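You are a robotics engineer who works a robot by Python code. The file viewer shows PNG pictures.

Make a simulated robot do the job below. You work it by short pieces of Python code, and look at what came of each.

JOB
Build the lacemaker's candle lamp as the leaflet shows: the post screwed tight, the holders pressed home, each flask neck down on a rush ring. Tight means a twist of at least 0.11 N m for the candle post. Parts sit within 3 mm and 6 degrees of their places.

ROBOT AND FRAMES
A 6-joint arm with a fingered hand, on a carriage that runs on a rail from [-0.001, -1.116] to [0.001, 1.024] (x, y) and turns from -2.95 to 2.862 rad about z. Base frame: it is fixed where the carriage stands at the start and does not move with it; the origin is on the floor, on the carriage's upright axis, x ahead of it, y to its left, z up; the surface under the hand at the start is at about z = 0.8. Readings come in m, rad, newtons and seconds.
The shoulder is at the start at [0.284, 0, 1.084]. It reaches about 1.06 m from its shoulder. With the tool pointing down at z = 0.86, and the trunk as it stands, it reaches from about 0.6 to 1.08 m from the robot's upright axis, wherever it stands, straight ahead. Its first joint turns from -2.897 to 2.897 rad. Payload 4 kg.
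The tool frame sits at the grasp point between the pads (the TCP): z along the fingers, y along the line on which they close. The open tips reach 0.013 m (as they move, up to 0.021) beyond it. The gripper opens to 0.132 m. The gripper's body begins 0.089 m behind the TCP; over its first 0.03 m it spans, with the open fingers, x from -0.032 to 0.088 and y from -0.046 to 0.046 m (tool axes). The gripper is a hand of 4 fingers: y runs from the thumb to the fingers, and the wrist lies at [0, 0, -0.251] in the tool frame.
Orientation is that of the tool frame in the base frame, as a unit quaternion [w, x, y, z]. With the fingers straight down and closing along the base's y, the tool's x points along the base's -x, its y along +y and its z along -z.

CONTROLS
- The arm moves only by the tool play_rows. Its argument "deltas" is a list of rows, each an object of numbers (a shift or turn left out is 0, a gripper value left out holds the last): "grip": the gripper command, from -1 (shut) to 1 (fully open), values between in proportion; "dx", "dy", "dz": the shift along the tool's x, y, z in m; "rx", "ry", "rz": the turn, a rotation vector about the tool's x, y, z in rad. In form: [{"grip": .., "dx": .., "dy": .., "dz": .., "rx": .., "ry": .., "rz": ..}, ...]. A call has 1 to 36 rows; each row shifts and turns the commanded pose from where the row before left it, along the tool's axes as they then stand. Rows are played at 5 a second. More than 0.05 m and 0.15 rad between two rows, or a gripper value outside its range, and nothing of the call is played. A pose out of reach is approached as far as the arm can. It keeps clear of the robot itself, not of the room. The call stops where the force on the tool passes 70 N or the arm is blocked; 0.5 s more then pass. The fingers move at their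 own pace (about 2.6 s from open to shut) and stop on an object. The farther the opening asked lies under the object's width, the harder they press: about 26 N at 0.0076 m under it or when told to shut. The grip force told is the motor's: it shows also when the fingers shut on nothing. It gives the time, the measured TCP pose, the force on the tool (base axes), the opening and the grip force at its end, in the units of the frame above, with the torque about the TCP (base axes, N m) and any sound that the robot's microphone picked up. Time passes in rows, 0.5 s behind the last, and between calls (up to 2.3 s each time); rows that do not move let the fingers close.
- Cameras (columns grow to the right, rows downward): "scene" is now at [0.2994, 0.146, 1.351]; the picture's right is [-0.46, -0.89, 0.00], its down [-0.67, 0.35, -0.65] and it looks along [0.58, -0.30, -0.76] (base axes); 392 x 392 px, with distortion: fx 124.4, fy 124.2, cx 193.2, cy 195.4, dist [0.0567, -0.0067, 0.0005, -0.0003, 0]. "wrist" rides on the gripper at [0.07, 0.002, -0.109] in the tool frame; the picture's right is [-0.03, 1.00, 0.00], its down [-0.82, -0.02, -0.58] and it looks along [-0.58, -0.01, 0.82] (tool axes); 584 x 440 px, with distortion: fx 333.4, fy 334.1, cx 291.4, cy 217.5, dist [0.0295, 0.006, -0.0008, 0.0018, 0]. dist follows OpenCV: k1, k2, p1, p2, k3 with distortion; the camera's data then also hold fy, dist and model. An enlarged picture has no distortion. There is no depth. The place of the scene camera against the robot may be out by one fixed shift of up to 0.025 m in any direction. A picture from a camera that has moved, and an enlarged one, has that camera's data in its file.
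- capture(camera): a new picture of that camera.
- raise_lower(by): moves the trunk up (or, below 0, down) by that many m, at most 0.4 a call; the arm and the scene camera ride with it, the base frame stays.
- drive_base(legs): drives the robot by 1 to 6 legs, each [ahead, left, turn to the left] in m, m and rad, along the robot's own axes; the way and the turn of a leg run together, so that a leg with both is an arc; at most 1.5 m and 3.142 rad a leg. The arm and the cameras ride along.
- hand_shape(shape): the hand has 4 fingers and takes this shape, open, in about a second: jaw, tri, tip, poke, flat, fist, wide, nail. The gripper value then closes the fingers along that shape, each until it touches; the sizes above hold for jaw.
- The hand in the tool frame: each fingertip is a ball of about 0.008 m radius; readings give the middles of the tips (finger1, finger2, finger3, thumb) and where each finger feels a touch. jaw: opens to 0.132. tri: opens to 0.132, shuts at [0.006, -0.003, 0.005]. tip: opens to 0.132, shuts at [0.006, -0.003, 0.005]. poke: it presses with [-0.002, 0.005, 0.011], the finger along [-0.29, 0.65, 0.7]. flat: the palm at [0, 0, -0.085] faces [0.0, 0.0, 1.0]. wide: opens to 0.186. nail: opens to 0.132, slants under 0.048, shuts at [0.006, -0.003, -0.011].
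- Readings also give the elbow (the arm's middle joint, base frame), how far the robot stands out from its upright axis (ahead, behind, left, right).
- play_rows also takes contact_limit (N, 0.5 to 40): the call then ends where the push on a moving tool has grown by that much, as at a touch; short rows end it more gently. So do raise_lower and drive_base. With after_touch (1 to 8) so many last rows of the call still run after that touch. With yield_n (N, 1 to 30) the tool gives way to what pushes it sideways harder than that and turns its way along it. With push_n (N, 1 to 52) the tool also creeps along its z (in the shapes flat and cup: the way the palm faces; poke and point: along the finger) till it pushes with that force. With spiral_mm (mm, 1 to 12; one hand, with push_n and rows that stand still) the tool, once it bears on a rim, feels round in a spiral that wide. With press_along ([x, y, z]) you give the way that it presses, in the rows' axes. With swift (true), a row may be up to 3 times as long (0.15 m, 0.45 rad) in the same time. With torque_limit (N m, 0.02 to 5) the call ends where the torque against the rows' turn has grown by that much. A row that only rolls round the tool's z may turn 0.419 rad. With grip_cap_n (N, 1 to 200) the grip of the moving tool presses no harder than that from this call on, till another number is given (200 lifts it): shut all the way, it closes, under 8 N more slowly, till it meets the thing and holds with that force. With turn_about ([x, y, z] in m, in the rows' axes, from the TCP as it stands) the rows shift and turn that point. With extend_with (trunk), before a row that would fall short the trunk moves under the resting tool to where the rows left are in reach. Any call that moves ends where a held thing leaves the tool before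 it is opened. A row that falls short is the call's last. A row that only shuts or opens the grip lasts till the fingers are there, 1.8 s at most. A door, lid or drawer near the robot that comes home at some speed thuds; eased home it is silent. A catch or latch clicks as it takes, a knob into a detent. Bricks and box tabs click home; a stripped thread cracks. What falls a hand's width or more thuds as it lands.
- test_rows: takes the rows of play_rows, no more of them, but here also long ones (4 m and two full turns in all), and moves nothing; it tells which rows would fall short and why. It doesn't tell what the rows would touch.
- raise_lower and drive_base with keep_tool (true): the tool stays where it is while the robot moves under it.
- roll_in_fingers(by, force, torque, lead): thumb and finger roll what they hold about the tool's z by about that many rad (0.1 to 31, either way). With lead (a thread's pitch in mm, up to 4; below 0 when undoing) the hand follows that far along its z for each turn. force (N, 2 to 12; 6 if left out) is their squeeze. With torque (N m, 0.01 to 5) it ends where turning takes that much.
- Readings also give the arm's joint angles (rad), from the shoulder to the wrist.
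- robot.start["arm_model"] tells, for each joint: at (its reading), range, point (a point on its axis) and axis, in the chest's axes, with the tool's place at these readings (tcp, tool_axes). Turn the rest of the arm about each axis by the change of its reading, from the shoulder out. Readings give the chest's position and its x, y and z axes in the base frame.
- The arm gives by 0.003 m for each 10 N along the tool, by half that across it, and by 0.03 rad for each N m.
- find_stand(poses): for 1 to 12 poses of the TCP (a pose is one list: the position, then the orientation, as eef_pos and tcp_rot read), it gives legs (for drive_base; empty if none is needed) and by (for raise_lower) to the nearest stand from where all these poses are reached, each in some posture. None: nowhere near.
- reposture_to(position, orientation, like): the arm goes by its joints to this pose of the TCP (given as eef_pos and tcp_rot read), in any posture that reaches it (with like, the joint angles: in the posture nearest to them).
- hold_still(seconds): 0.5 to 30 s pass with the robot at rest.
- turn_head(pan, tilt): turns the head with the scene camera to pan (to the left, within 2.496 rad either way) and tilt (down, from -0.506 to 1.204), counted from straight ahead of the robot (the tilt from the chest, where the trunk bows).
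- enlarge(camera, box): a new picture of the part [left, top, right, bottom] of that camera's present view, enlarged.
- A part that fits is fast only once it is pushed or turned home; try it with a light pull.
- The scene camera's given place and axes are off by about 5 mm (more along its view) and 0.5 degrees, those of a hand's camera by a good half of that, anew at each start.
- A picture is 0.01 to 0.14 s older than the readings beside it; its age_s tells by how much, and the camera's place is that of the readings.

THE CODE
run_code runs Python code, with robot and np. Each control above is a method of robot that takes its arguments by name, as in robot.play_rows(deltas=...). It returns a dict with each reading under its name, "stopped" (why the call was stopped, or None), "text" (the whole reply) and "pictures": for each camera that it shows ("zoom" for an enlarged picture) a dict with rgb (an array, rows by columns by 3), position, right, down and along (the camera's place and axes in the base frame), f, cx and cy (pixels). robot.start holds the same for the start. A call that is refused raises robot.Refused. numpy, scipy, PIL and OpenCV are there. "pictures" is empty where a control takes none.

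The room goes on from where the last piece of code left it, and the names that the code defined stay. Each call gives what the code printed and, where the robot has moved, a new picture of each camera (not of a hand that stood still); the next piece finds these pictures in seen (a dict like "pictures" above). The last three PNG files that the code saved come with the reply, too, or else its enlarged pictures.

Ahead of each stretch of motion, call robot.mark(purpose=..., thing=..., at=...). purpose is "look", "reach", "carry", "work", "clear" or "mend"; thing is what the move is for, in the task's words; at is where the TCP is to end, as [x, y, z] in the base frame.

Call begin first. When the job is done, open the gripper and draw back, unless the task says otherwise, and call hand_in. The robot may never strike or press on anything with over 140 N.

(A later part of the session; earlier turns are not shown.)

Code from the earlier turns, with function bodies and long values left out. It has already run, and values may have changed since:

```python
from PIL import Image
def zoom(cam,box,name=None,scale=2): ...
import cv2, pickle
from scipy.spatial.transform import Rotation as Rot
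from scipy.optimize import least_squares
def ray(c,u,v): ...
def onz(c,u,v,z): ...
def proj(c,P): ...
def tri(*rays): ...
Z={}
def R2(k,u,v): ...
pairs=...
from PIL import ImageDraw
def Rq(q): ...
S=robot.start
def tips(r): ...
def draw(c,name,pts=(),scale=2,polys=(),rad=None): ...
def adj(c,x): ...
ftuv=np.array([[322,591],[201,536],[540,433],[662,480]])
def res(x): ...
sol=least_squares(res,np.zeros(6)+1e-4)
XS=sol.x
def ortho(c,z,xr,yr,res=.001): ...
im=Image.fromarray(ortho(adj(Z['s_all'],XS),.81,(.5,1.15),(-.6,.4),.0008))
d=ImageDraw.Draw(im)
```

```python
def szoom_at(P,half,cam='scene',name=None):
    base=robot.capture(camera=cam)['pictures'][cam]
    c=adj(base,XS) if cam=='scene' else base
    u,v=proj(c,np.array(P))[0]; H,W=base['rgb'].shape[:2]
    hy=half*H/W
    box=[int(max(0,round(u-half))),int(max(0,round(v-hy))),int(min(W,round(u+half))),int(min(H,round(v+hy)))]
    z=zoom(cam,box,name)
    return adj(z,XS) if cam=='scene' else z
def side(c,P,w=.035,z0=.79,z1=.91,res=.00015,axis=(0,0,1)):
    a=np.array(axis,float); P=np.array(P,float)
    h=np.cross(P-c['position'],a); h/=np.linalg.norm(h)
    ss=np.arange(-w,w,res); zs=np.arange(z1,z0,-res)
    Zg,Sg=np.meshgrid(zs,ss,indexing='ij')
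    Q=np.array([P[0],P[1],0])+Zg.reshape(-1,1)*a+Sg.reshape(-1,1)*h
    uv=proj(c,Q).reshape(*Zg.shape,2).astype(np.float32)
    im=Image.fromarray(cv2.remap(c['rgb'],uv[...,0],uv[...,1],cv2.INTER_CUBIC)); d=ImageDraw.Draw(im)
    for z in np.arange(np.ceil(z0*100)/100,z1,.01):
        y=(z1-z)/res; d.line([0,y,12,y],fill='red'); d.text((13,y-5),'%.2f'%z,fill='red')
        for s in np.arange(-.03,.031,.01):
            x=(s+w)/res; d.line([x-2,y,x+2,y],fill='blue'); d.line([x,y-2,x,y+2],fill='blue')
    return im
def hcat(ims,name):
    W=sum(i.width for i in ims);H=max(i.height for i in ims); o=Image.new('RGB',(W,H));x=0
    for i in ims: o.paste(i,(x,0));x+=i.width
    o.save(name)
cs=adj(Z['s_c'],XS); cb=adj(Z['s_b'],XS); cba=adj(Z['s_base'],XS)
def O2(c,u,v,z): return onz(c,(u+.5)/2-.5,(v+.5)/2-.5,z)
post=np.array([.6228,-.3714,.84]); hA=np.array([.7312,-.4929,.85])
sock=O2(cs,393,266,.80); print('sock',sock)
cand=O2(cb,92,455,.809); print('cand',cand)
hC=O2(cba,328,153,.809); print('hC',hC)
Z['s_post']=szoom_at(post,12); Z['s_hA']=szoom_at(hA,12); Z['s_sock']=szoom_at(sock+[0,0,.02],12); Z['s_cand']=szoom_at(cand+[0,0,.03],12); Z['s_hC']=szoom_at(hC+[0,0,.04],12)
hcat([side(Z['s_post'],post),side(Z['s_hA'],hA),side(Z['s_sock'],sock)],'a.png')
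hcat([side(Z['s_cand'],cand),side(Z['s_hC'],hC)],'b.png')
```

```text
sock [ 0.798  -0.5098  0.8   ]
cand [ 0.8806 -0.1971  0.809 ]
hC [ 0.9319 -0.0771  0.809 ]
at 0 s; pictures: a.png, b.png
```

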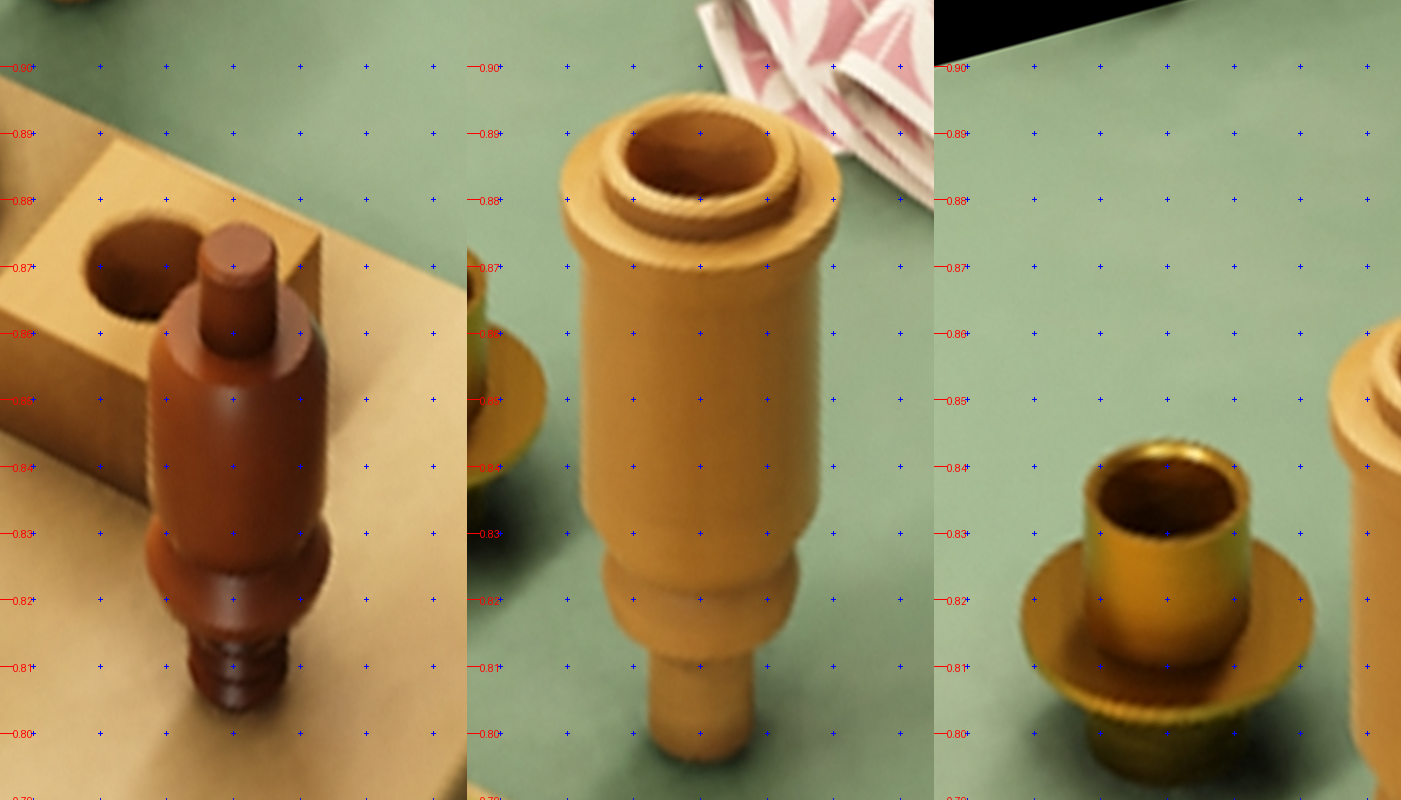

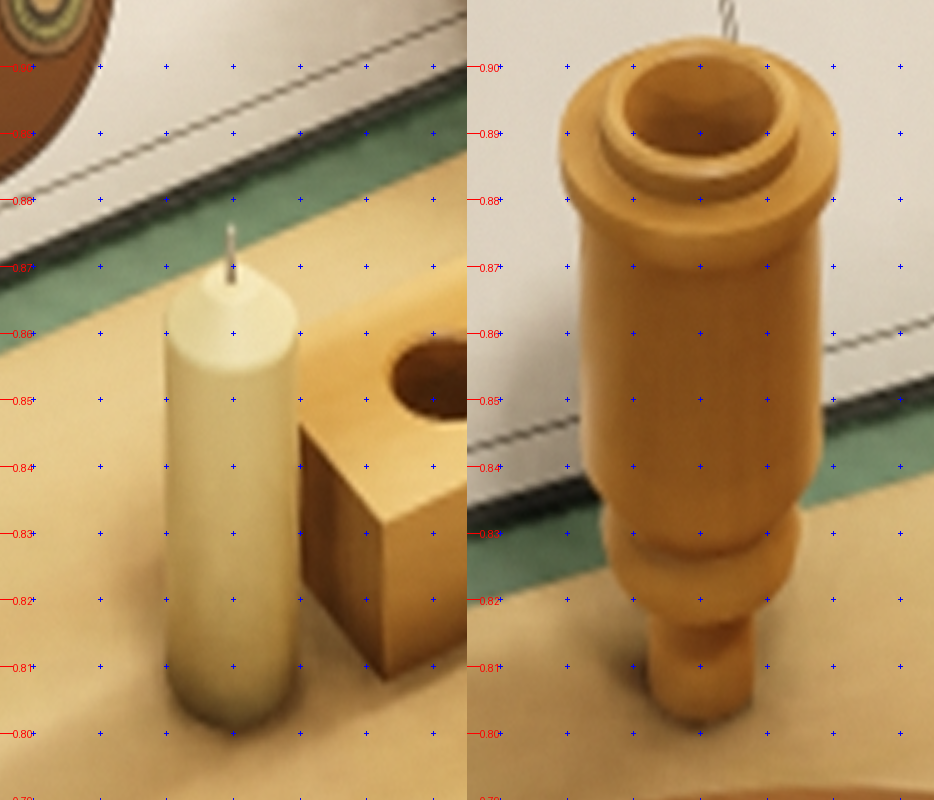

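```python
def circ(C,r,n=(0,0,1),a0=0,a1=2*np.pi,N=73):
    n=np.array(n,float); n/=np.linalg.norm(n)
    u=np.cross([0,1,0],n) if abs(n[1])<.9 else np.cross(n,[0,0,1]); u/=np.linalg.norm(u); v=np.cross(n,u)
    t=np.linspace(a0,a1,N)[:,None]; return np.array(C)+r*(np.cos(t)*u+np.sin(t)*v)
def fit2(P):
    P=np.array(P)[:,:2]; A=np.c_[2*P,np.ones(len(P))]; s=np.linalg.lstsq(A,(P**2).sum(1),rcond=None)[0]
    r=np.sqrt(s[2]+s[0]**2+s[1]**2); return s[:2],r,np.linalg.norm(P-s[:2],axis=1)-r
for zt in(.835,.84,.845):
    H=[O2(cba,*p,zt) for p in[(391,378),(312,254),(593,386),(266,509)]]
    print(zt,np.array(H)[:,:2].ravel(),[round(np.linalg.norm(h-H[0]),4) for h in H[1:]])
bot=[O2(cba,*p,.809) for p in[(392,693),(250,667),(540,667),(150,605),(640,598)]]
print(fit2(bot))
def cone(c,pts,s=2):
    D=np.array([ray(c,(u+.5)/s-.5,(v+.5)/s-.5)[1] for u,v in pts]); w=np.linalg.lstsq(D,np.ones(len(D)),rcond=None)[0]
    n=np.linalg.norm(w); return w/n,np.arccos(1/n),D@w-1
c1=adj(Z['s_fl1'],XS); c2=adj(Z['s_fl2'],XS)
f3=cone(c1,[(131,335),(290,189),(485,360),(330,511),(180,232),(420,232),(190,455),(440,462)])
f2=cone(c2,[(97,265),(218,152),(341,265),(220,378),(132,186),(305,186),(135,347),(305,346)])
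f1=cone(c2,[(174,550),(308,421),(443,548),(308,680),(213,459),(402,458),(215,644),(405,640)])
for f in(f1,f2,f3):
    print(f[0],f[1],[ (R,c1['position']+f[0]*R/np.sin(f[1])) for R in(.032,.034,.035)])
# flask rack: front face
b=O2(c2,511,743,.809); print('rack front bottom right',b)
for zt in(.83,.84,.85): print(zt,O2(c2,474,659,zt),O2(c2,263,745,zt),O2(c2,178,101,zt),O2(c2,241,14,zt),O2(c2,74,64,zt))
```

```text
0.835 [ 0.7601 -0.0319  0.8425 -0.0326  0.7192 -0.1025  0.7195  0.0391] [np.float64(0.0824), np.float64(0.0816), np.float64(0.0818)]
0.84 [ 0.7557 -0.0301  0.8373 -0.0308  0.7152 -0.1     0.7155  0.0402] [np.float64(0.0816), np.float64(0.0808), np.float64(0.081)]
0.845 [ 0.7513 -0.0283  0.8321 -0.0289  0.7112 -0.0975  0.7115  0.0413] [np.float64(0.0808), np.float64(0.08), np.float64(0.0802)]
(array([ 0.7506, -0.0305]), np.float64(0.1253255125665043), array([-0.0004, -0.0005,  0.001 ,  0.0004, -0.0005]))
[ 0.604   0.0674 -0.7941] 0.060718519485984605 [(0.032, array([0.627 , 0.1894, 0.9282])), (0.034, array([0.6469, 0.1916, 0.902 ])), (0.035, array([0.6569, 0.1928, 0.889 ]))]
[ 0.7104  0.0584 -0.7013] 0.053477227433486055 [(0.032, array([0.7338, 0.1888, 0.9271])), (0.034, array([0.7604, 0.191 , 0.9009])), (0.035, array([0.7737, 0.1921, 0.8878]))]
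[ 0.8124  0.0685 -0.579 ] 0.04292165988441519 [(0.032, array([0.9144, 0.205 , 0.9152])), (0.034, array([0.9523, 0.2082, 0.8882])), (0.035, array([0.9712, 0.2098, 0.8747]))]
rack front bottom right [0.6223 0.1629 0.809 ]
0.83 [0.6415 0.164  0.83  ] [0.6419 0.2264 0.83  ] [0.9223 0.1936 0.83  ] [0.9606 0.1615 0.83  ] [0.9609 0.2249 0.83  ]
0.84 [0.635  0.1638 0.84  ] [0.6354 0.225  0.84  ] [0.9104 0.1928 0.84  ] [0.948  0.1613 0.84  ] [0.9483 0.2235 0.84  ]
0.85 [0.6286 0.1636 0.85  ] [0.629  0.2236 0.85  ] [0.8986 0.1921 0.85  ] [0.9354 0.1612 0.85  ] [0.9357 0.2222 0.85  ]
at 0 s; pictures: none, as the robot has not moved
```

```python
robot.mark(purpose='reach',thing='candle post',at=[.623,-.371,.85])
r=robot.hand_shape(shape='tip'); print(r['text'])
```

```text
t: 0.9
eef_pos: [0.5776, -0.4779, 1.1276]
tcp_rot: [0.001, 0.0, 1.0, -0.001]
ft_force: [0.3, -0.9, -0.8]
ft_torque: [0.02, 0.01, -0.02]
width: 0.132
gripper_force: 0.0
shape: tip
fingertips: [[0.0183, 0.0744, 0.0053], [-0.0185, 0.0739, 0.0054], [-0.018, -0.0746, 0.0045], [0.0187, -0.0732, 0.0049]]
joint angles: [1.019, 0.372, 0.0, 1.532, 0.0, 1.237, -2.59]
elbow: [0.384, -0.1618, 1.4636]
trunk travel left (down, up): [-0.4, 0.228]
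robot x, y, heading: [0.0019, 0.001, 0.002]
stands out: [0.633, 0.3, 1.254, 1.346]
chest position: [0.2841, 0.0004, 1.0842]
chest axes: [[1.0, 0.0, 0.0], [0.0, 1.0, 0.0], [0.0, 0.0, 1.0]]
head pan, tilt: [-0.475, 0.859]
at 1 s; pictures: scene, wrist
```

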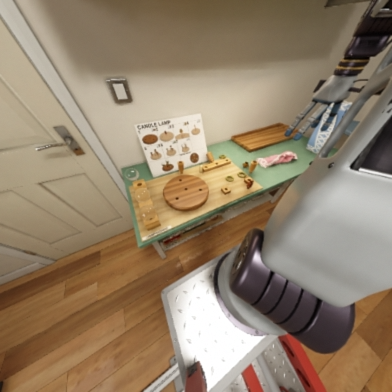

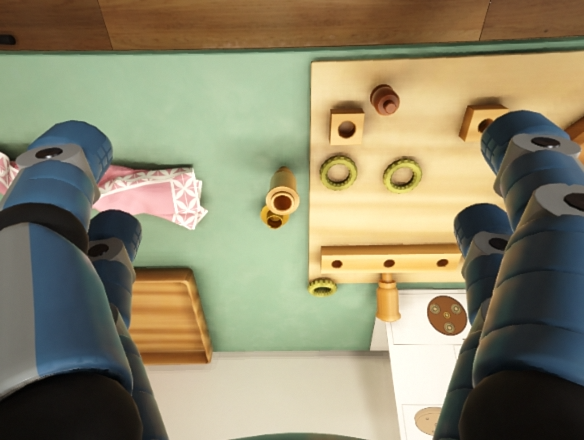

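```python
from scipy.spatial.transform import Slerp
LAST=r; LOG=[]
def pose(r=None):
    r=r or LAST; return np.array(r['eef_pos'],float),Rq(r['tcp_rot'])
DOWN=np.diag([-1.,1,-1])
def Rz(a): return Rot.from_rotvec([0,0,a]).as_matrix()
def Ry(a): return Rot.from_rotvec([0,a,0]).as_matrix()
def Rx(a): return Rot.from_rotvec([a,0,0]).as_matrix()
def quat(Rm): q=Rot.from_matrix(Rm).as_quat(); return [float(q[3]),float(q[0]),float(q[1]),float(q[2])]
def g_of(w): return float(np.clip(2*w/.132-1,-1,1))
def rows_from(poses,p0,R0,grips=None):
    rows=[]
    for i,(p,Rm) in enumerate(poses):
        d=R0.T@(p-p0); rv=Rot.from_matrix(R0.T@Rm).as_rotvec()
        row=dict(dx=d[0],dy=d[1],dz=d[2],rx=rv[0],ry=rv[1],rz=rv[2])
        if grips is not None and grips[i] is not None: row['grip']=grips[i]
        rows.append({k:float(v) for k,v in row.items()}); p0,R0=p,Rm
    return rows
def plan(wps,v=.035,w=.12,grip=None,start=None,rnd=.03,gfrom=0):
    """wps: list of (p,R); corners rounded, eased ends"""
    p0,R0=start or pose()
    P=[p0]+[np.array(a,float) for a,b in wps]; Rs=[R0]+[b if b is not None else None for a,b in wps]
    for i in range(1,len(Rs)):
        if Rs[i] is None: Rs[i]=Rs[i-1]
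    T=[0]
    for i in range(1,len(P)):
        T.append(T[-1]+max(np.linalg.norm(P[i]-P[i-1])/v,Rot.from_matrix(Rs[i-1].T@Rs[i]).magnitude()/w,1e-3))
    T=np.array(T); P=np.array(P); sl=Slerp(T,Rot.from_matrix(np.array(Rs)))
    L=T[-1]; ramp=min(2.,L); n=int(np.ceil(L+ramp)); 
    t=np.linspace(0,1,400); tt=t*n; vel=np.minimum(1,np.minimum(tt,n-tt)/ramp+.05); s=np.r_[0,np.cumsum((vel[1:]+vel[:-1])/2)]; s=s/s[-1]*L
    out=[]
    for k in range(1,n+1):
        sk=np.interp(k/n,t,s); h=min(rnd/v,sk,L-sk); ss=np.linspace(sk-h,sk+h,9).clip(0,L)
        out.append((np.array([np.interp(ss,T,P[:,j]).mean() for j in range(3)]),sl(min(sk,L)).as_matrix()))
    grips=None if grip is None else [grip if i>=gfrom else None for i in range(n)]
    return rows_from(out,p0,R0,grips)
def show(r,full=False):
    if full: print(r['text']); return
    p,Rm=pose(r)
    print('t',r['t'],'p',p,'z-axis',Rm[:,2],'x-axis',Rm[:,0],'F',r['ft_force'],'T',r['ft_torque'],'w',r['width'],'gf',r['gripper_force'],'stop',r['stopped'])
    known=('t:','eef_pos','tcp_rot','ft_force','ft_torque','width','gripper_force','shape','elbow','trunk','robot x','stands out','chest','head pan')
    for l in r['text'].split('\n'):
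        if not l.startswith(known): print('   ',l)
def play(rows,quiet=False,**kw):
    global LAST
    for i in range(0,len(rows),36):
        r=robot.play_rows(deltas=rows[i:i+36],**kw); LAST=r; LOG.append({k:v for k,v in r.items() if k!='pictures'})
        if r['stopped']: break
    if not quiet: show(r)
    return r
rows=plan([([.6228-.006,-.3714,.93],DOWN)],grip=g_of(.06))
print(len(rows)); print(robot.test_rows(deltas=rows)['text'])
r=play(rows)
```

```text
9
every row is in reach
fingertips at the last pose, as now bent (base frame): [[0.598, -0.296, 0.926], [0.634, -0.296, 0.926], [0.634, -0.444, 0.925], [0.598, -0.444, 0.925]]
t 3.3 p [ 0.6156 -0.371   0.9309] z-axis [ 0.002 -0.002 -1.   ] x-axis [-1.    -0.    -0.002] F [0.4, 0.3, 0.3] T [0.03, -0.01, -0.01] w 0.0587 gf 0.1 stop None
    fingertips: [[0.0179, 0.0377, 0.0048], [-0.0177, 0.0367, 0.0048], [-0.0178, -0.0374, 0.0041], [0.0187, -0.0382, 0.0056]]
    joint angles: [0.84, 0.466, 0.0, 1.979, 0.0, 0.696, -2.41]
    joints allow a turn about the tool's z of: [5.411, -0.524]
at 3 s; pictures: scene, wrist
```

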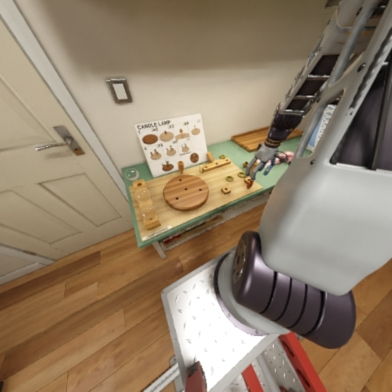

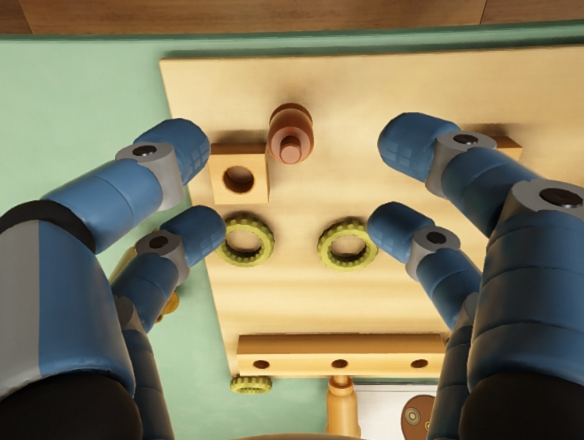

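```python
P1=LAST
Z['w1_full']=robot.capture(camera='wrist')['pictures']['wrist']
Z['w1_a']=zoom('wrist',[200,85,380,221],'a.png')
Z['w1_b']=zoom('wrist',[200,200,460,400],'b.png')
Z['s1_hand']=szoom_at(pose()[0]+[0,0,.0],17)
draw(Z['s1_hand'],'c.png',tips(LAST),scale=2.5,rad=.008)
```

```text
at 3 s; pictures: a.png, b.png, c.png
```

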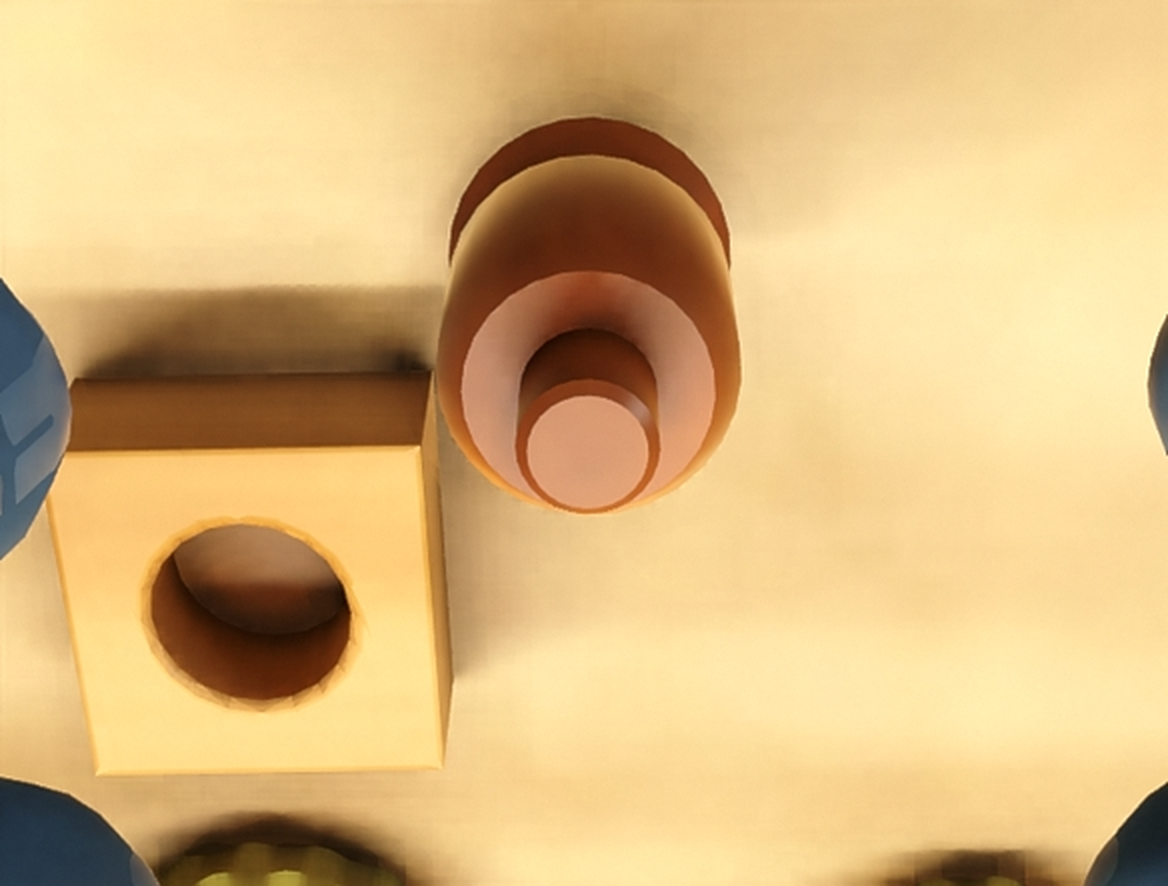

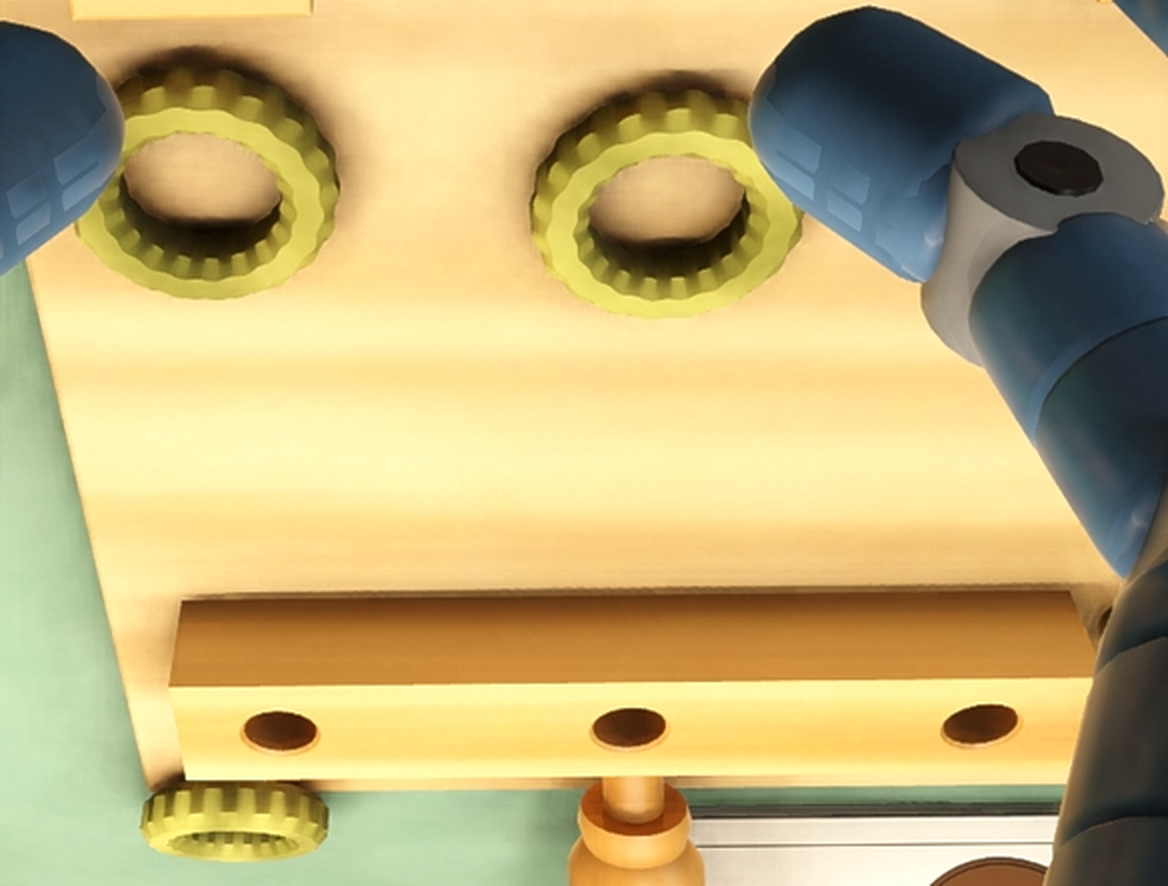

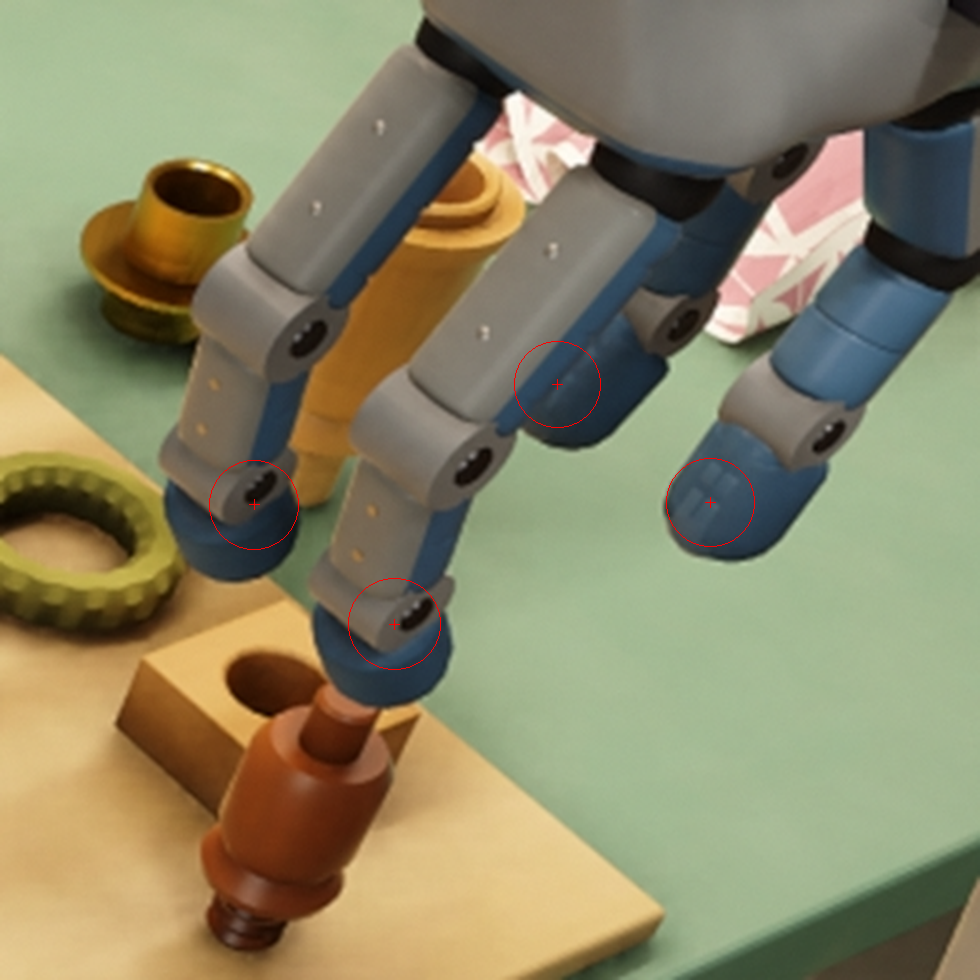

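```python
# picture registry: raw camera data + tool pose for wrist pictures
TP={'w_a':pose(S),'w_b':pose(S),'w1_a':pose(P1),'w1_b':pose(P1),'w1_full':pose(P1)}
def wadj(c,tp,x):
    p,Rm=tp; return adj(c,np.r_[Rm@x[:3],Rm@x[3:]])
def cam(k,xs=None,xw=None):
    if k in TP: return wadj(Z[k],TP[k],XW if xw is None else xw)
    return adj(Z[k],XS if xs is None else xs)
XW=np.zeros(6)
for k in('s_post','s_hA','s_sock','s_cand','s_hC','s1_hand'):   # store raw
    for a in('position','right','down','along'): Z[k][a]=np.array(Z['s_c'][a])
OBS={k:[a,b] for k,(a,b) in pairs.items() if 'holderB' not in k and 'ring' not in k}
OBS['post top'].append(('w1_a',588,452))
OBS['blk hole'].append(('w1_a',251,611))
OBS['rackhole1'].append(('w1_b',281,732)); OBS['rackhole2'].append(('w1_b',630,727)); OBS['rackhole3'].append(('w1_b',981,724))
OBS['rackcorner'].append(('w1_b',170,686)); OBS['rackcornerb'].append(('w1_b',182,601))
OBS['blk c1']=[('w_a',505,272),('w1_a',44,453)][:1]+[('s_c',538,484)]
OBS['blk c2']=[('w_a',706,268),('w1_a',419,447)]
OBS['blk c3']=[('w_a',688,458),('w1_a',443,767),('s_c',389,453)]
OBS['blk c4']=[('w_a',497,462),('w1_a',97,775),('s_c',467,421)]
def uv1(o): s=o[3] if len(o)>3 else 2; return (o[1]+.5)/s-.5,(o[2]+.5)/s-.5
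EXTRA=[]
def bres(x,out=None):
    xs,xw=x[:6],x[6:12]; r=[]; cams={}
    for k,ob in OBS.items():
        rs=[]
        for o in ob:
            if o[0] not in cams: cams[o[0]]=cam(o[0],xs,xw)
            rs.append(ray(cams[o[0]],*uv1(o)))
        P,e=tri(*rs)
        if out is not None: out[k]=(P,np.round(np.array(e)*1000,2))
        for o,d in rs: r+=list(np.cross(P-o,d)/.0005)
    for P,uv in zip(tips(S),ftuv):
        o,d=ray(cam('s_hand',xs,xw),*((uv+.5)/2.5-.5)); r+=list(np.cross(P-o,d)/.003)
    for f in EXTRA: r+=list(f(xs,xw))
    return np.r_[r,xs[:3]/.015,xs[3:]/.006,xw[:3]/.0018,xw[3:]/.003]
def bundle():
    global XS,XW,PT
    s=least_squares(bres,np.r_[XS,XW]); XS,XW=s.x[:6],s.x[6:]; PT={}; bres(s.x,PT); print('XS',XS,'XW',XW,'cost',s.cost)
    for k,v in PT.items(): print(k,*v)
bundle()
draw(cam('w1_full'),'a.png',tips(P1),scale=2,rad=.008)
Z['w1_f']=zoom('wrist',[130,90,460,290]); TP['w1_f']=pose(P1)
draw(cam('w1_f'),'b.png',tips(P1),scale=2,rad=.008)
```

```text
XS [ 0.0074  0.0083 -0.0017  0.0014  0.0056  0.0055] XW [-0.0006  0.0001 -0.0003  0.001   0.0013 -0.0004] cost 6.733100762727991
post top [ 0.6234 -0.3715  0.8694] [0.13 0.27 0.36]
blk hole [ 0.6621 -0.4102  0.8264] [0.59 0.11 0.65]
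holderA top [ 0.7326 -0.4931  0.8854] [0.28 0.28]
rackhole1 [ 0.8896 -0.4108  0.8306] [0.21 0.32 0.11]
rackhole2 [ 0.8895 -0.3249  0.8308] [0.26 0.14 0.28]
rackhole3 [ 0.8898 -0.239   0.8307] [0.1  0.28 0.29]
rackcorner [ 0.8699 -0.4362  0.8306] [0.13 0.18 0.24]
rackcornerb [ 0.8687 -0.4359  0.8078] [0.42 0.4  0.03]
blk c1 [ 0.6419 -0.4301  0.8265] [0.08 0.08]
blk c2 [ 0.6418 -0.3902  0.8275] [0.05 0.05]
blk c3 [ 0.6818 -0.3901  0.8272] [0.37 0.21 0.44]
blk c4 [ 0.6816 -0.4303  0.8279] [0.2  0.16 0.23]
at 3 s; pictures: a.png, b.png
```

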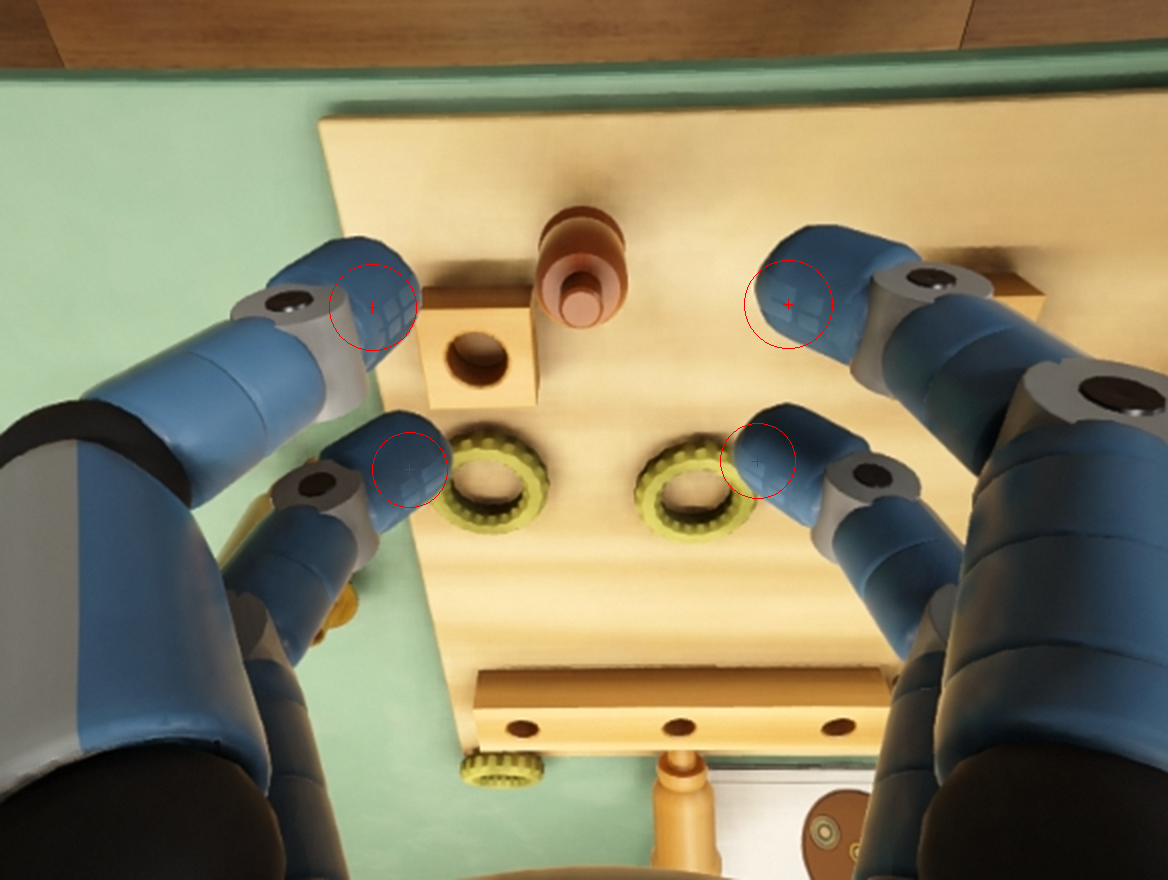

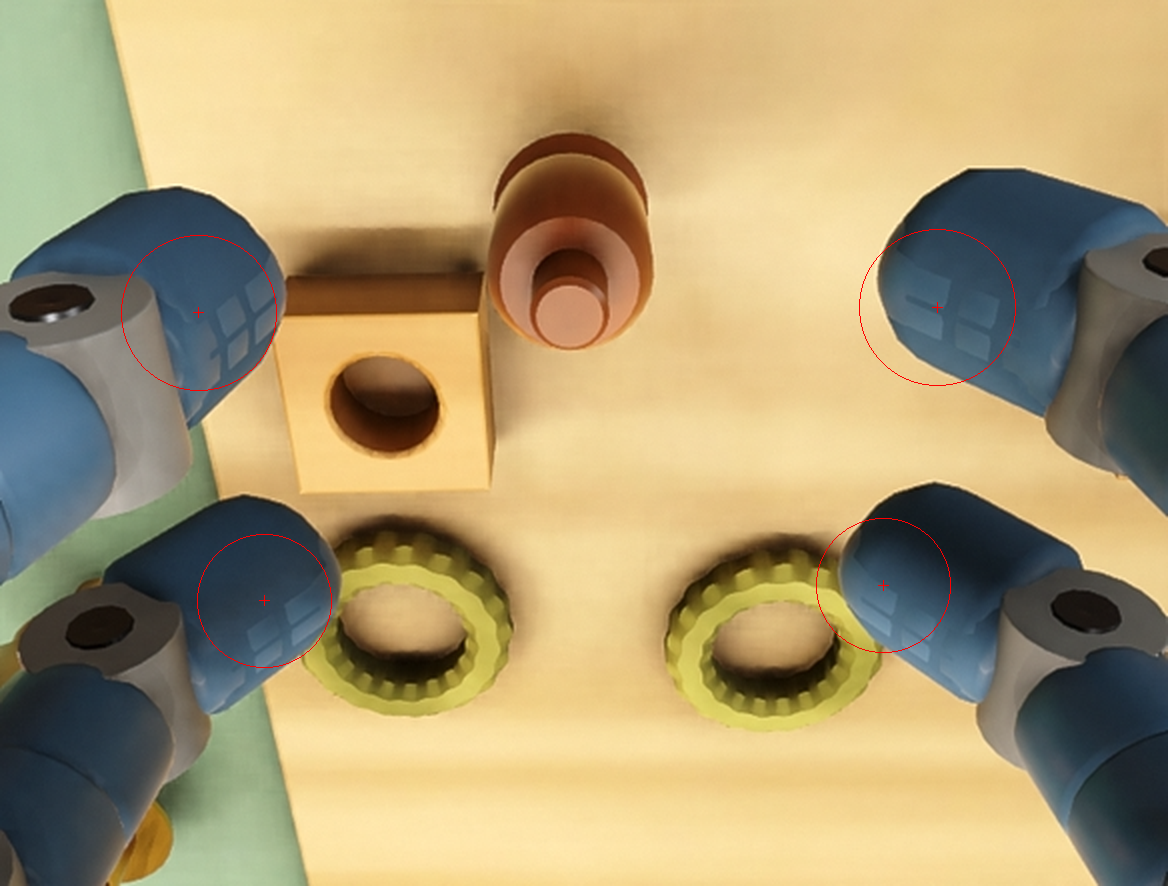

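```python
p,Rm=pose()
zz=zoom('scene',[255,95,320,160]); Z['s1_fl']=zz
draw(cam('s1_fl'),'a.png',[],scale=2.5,polys=[np.array([p,p-Rm[:,2]*.3])]+[circ(p-Rm[:,2]*d,.04,Rm[:,2]) for d in(.15,.18)])
Z['w1_r']=zoom('wrist',[360,100,540,290],'b.png'); TP['w1_r']=pose()
Z['w1_l']=zoom('wrist',[70,100,250,290],'c.png'); TP['w1_l']=pose()
```

```text
at 3 s; pictures: a.png, b.png, c.png
```

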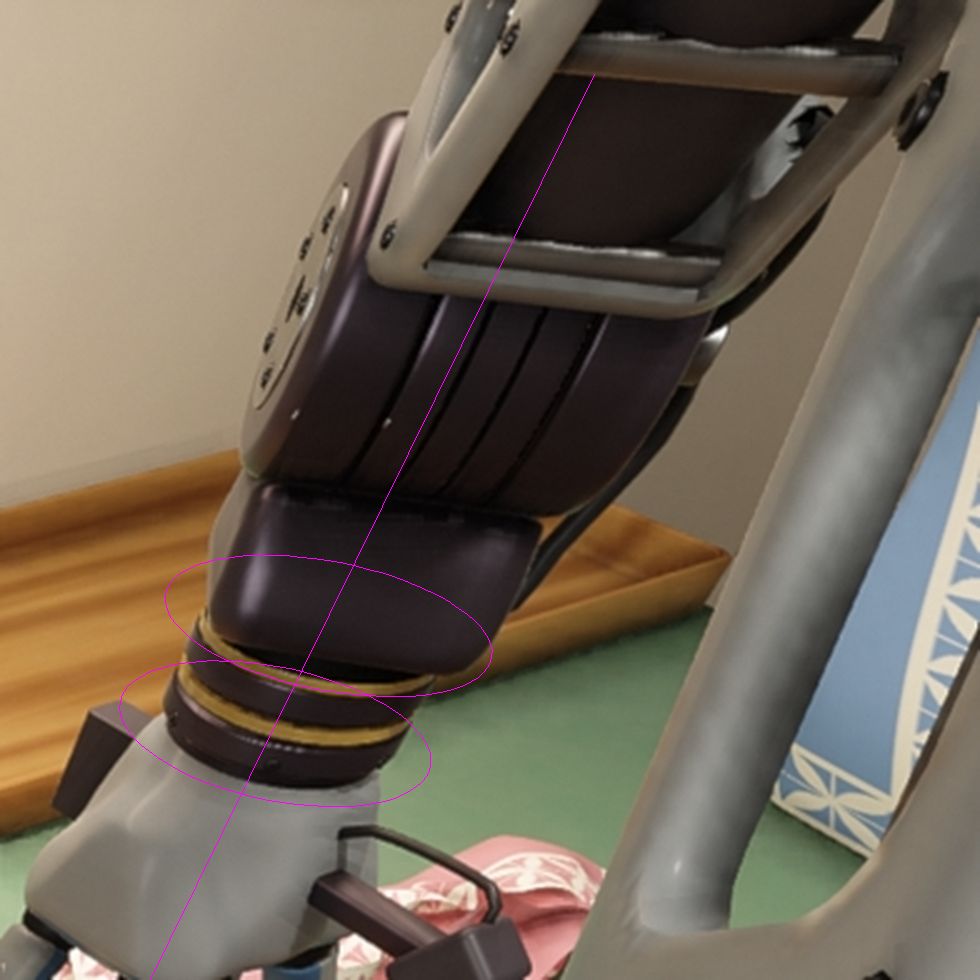

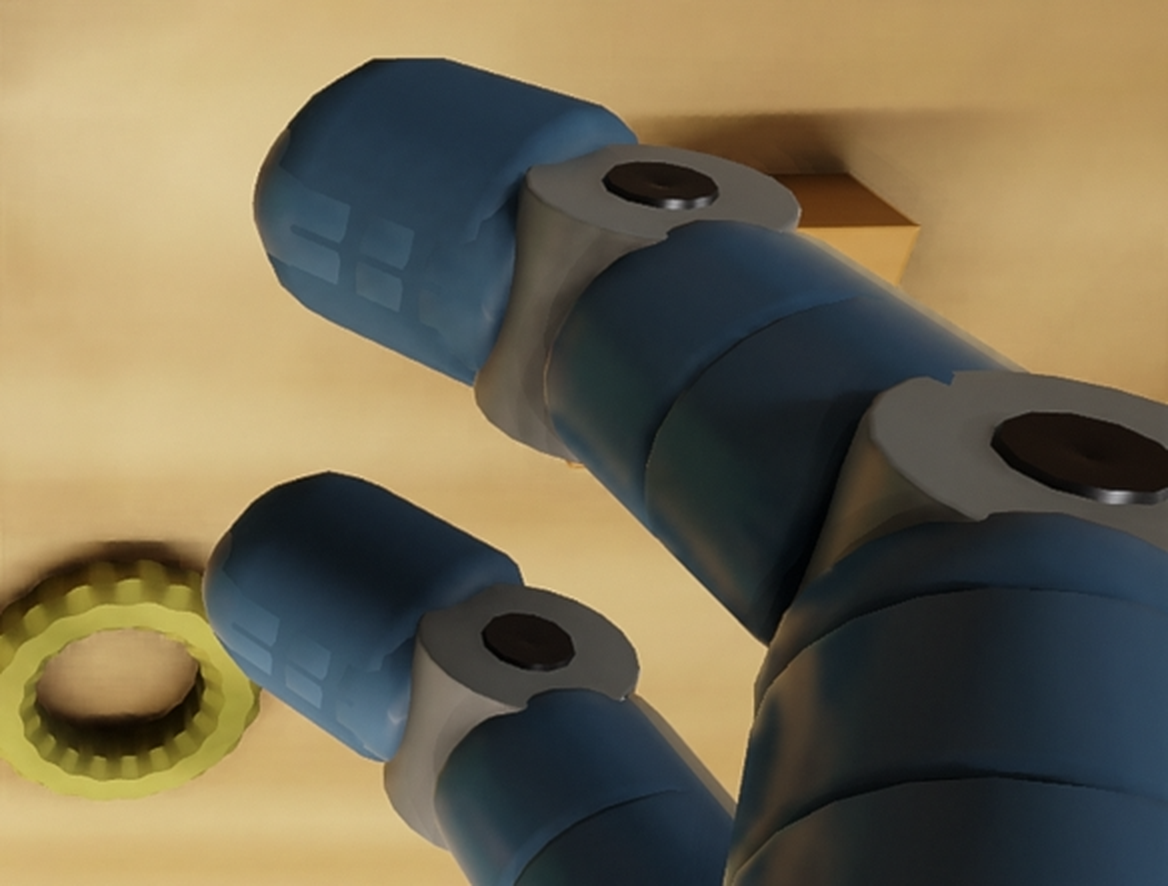

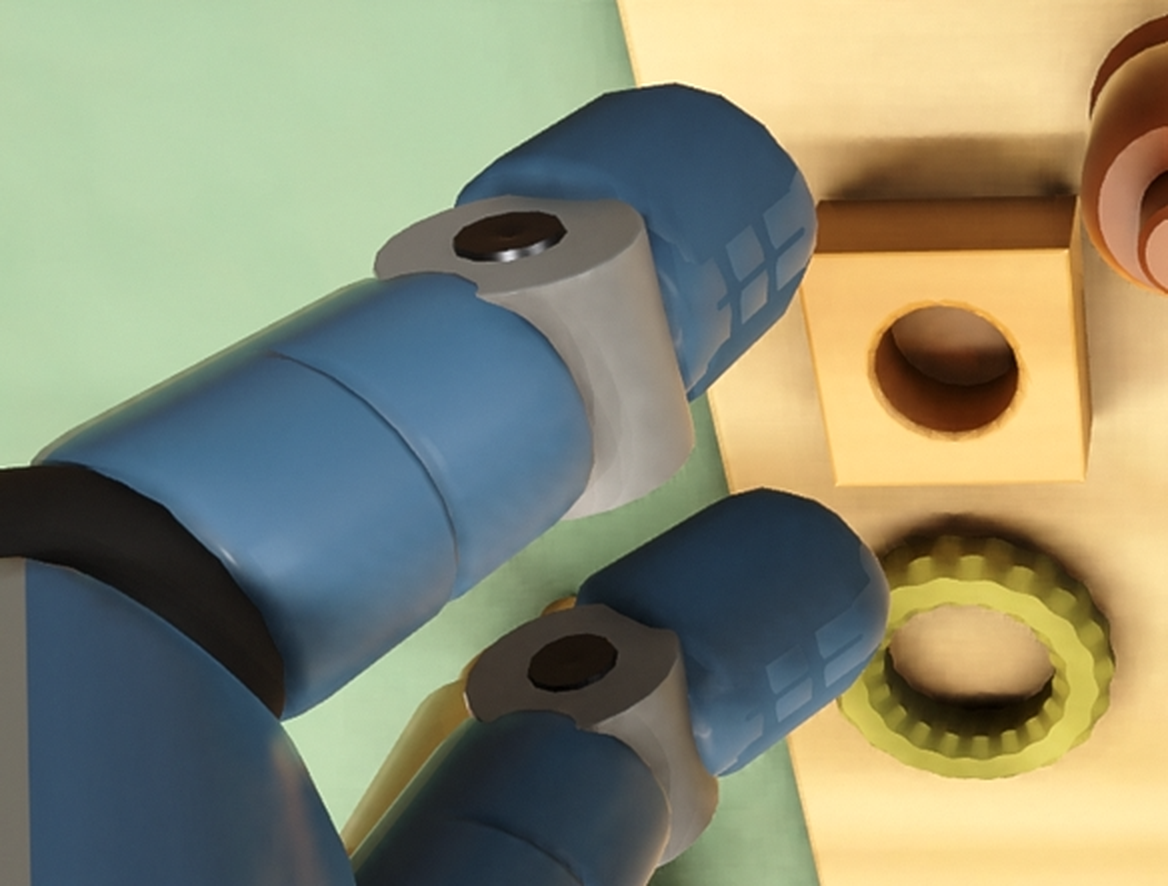

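```python
def tool_ray(k,u,v,xs,xw,s=2):
    o,d=ray(cam(k,xs,xw),(u+.5)/s-.5,(v+.5)/s-.5); p,Rm=TP[k]; return Rm.T@(o-p),Rm.T@d
def e_pads(xs,xw,dbg=False):
    def at(k,u,v,x): o,d=tool_ray(k,u,v,xs,xw); return o+d*(x-o[0])/d[0]
    a=at('w1_r',349,257,.018); b=at('w1_r',279,665,-.018); c=at('w1_l',821,672,-.018)
    c2=at('w1_r',528,643,-.006); c3=at('w1_l',572,662,-.006); c1=at('w1_r',661,182,.030)
    if dbg: print(a,b,c,c1,c2,c3)
    return [(a[1]-b[1])/.0005,(a[2]-b[2])/.001,(b[1]+c[1])/.0006,(b[2]-c[2])/.001,(c2[1]+c3[1])/.0006]
def e_flange(xs,xw):
    p,Rm=pose(P1); r=[]
    for u,v in[(317,648),(295,698)]:
        o,d=ray(cam('s1_fl',xs,xw),(u+.5)/2.5-.5,(v+.5)/2.5-.5); n=np.cross(d,Rm[:,2]); n/=np.linalg.norm(n); r.append((o-p)@n/.001)
    return r
e_pads(XS,XW,True); print(e_flange(XS,XW))
EXTRA[:]=[e_pads,e_flange]; bundle(); print(e_pads(XS,XW,True),e_flange(XS,XW))
```

```text
[0.018  0.0381 0.0017] [-0.018   0.0365 -0.0031] [-0.018  -0.0332 -0.0022] [ 0.03    0.0518 -0.0141] [-0.006   0.051  -0.0156] [-0.006  -0.048  -0.0151]
[np.float64(-0.9023890605423648), np.float64(-1.4949374300598972)]
XS [ 0.009   0.0048 -0.0027  0.0028  0.0028  0.0071] XW [-0.0041 -0.0015 -0.0002  0.0014  0.001  -0.0005] cost 12.463232480977794
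post top [ 0.6269 -0.3731  0.8692] [0.24 0.24 0.38]
blk hole [ 0.6658 -0.4119  0.8261] [0.53 0.13 0.62]
holderA top [ 0.7363 -0.4948  0.885 ] [0.18 0.18]
rackhole1 [ 0.8933 -0.4124  0.8306] [0.25 0.36 0.12]
rackhole2 [ 0.893  -0.3265  0.8308] [0.33 0.18 0.35]
rackhole3 [ 0.8932 -0.2407  0.8308] [0.08 0.32 0.37]
rackcorner [ 0.8736 -0.4378  0.8305] [0.14 0.21 0.24]
rackcornerb [ 0.8725 -0.4376  0.8076] [0.36 0.34 0.03]
blk c1 [ 0.6456 -0.4318  0.8261] [0.11 0.11]
blk c2 [ 0.6454 -0.3919  0.8272] [0.06 0.06]
blk c3 [ 0.6854 -0.3918  0.827 ] [0.4  0.22 0.51]
blk c4 [ 0.6853 -0.432   0.8276] [0.22 0.2  0.28]
[ 0.018   0.0341 -0.0058] [-0.018   0.0336 -0.0073] [-0.018  -0.0334 -0.0064] [ 0.03    0.0458 -0.0224] [-0.006   0.0471 -0.0198] [-0.006  -0.0473 -0.0194]
[np.float64(1.0176347609242713), np.float64(1.5065908829382524), np.float64(0.2644553647025474), np.float64(-0.9106537318161884), np.float64(-0.251278563616307)] [np.float64(0.40797163963695), np.float64(-0.13828414837526254)]
at 3 s; pictures: none, as the robot has not moved
```

```python
Rg=Rz(.45)@DOWN
robot.mark(purpose='reach',thing='candle post',at=[.6262,-.373,.85])
r=play(plan([([.6262,-.373,.895],Rz(.3)@DOWN),([.6262,-.373,.850],Rg)],v=.02,grip=g_of(.04),rnd=.015))
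P2=LAST
def wz(name,box,save=None):
    Z[name]=zoom('wrist',box,save); TP[name]=pose(); return cam(name)
def sz(name,P,half,save=None):
    u,v=proj(adj(robot.capture(camera='scene')['pictures']['scene'],XS),np.array(P))[0]
    Z[name]=zoom('scene',[int(round(u-half)),int(round(v-half)),int(round(u+half)),int(round(v+half))],save); return cam(name)
wz('w2_a',[150,90,450,316],'a.png')
sz('s2',pose()[0],14,'b.png');
```

```text
t 5.2 p [ 0.6264 -0.3739  0.8504] z-axis [-0.0072  0.0045 -1.    ] x-axis [-0.9006 -0.4347  0.0045] F [-0.2, -0.1, 0.1] T [0.02, 0.0, -0.04] w 0.0405 gf 0.1 stop None
    fingertips: [[0.0174, 0.0276, 0.0054], [-0.0178, 0.0279, 0.0049], [-0.0177, -0.0283, 0.0054], [0.0182, -0.0281, 0.0051]]
    joint angles: [0.826, 0.627, 0.0, 1.976, -0.005, 0.548, -2.84]
    joints allow a turn about the tool's z of: [5.76, -0.175]
at 5 s; pictures: scene, wrist, a.png, b.png
```

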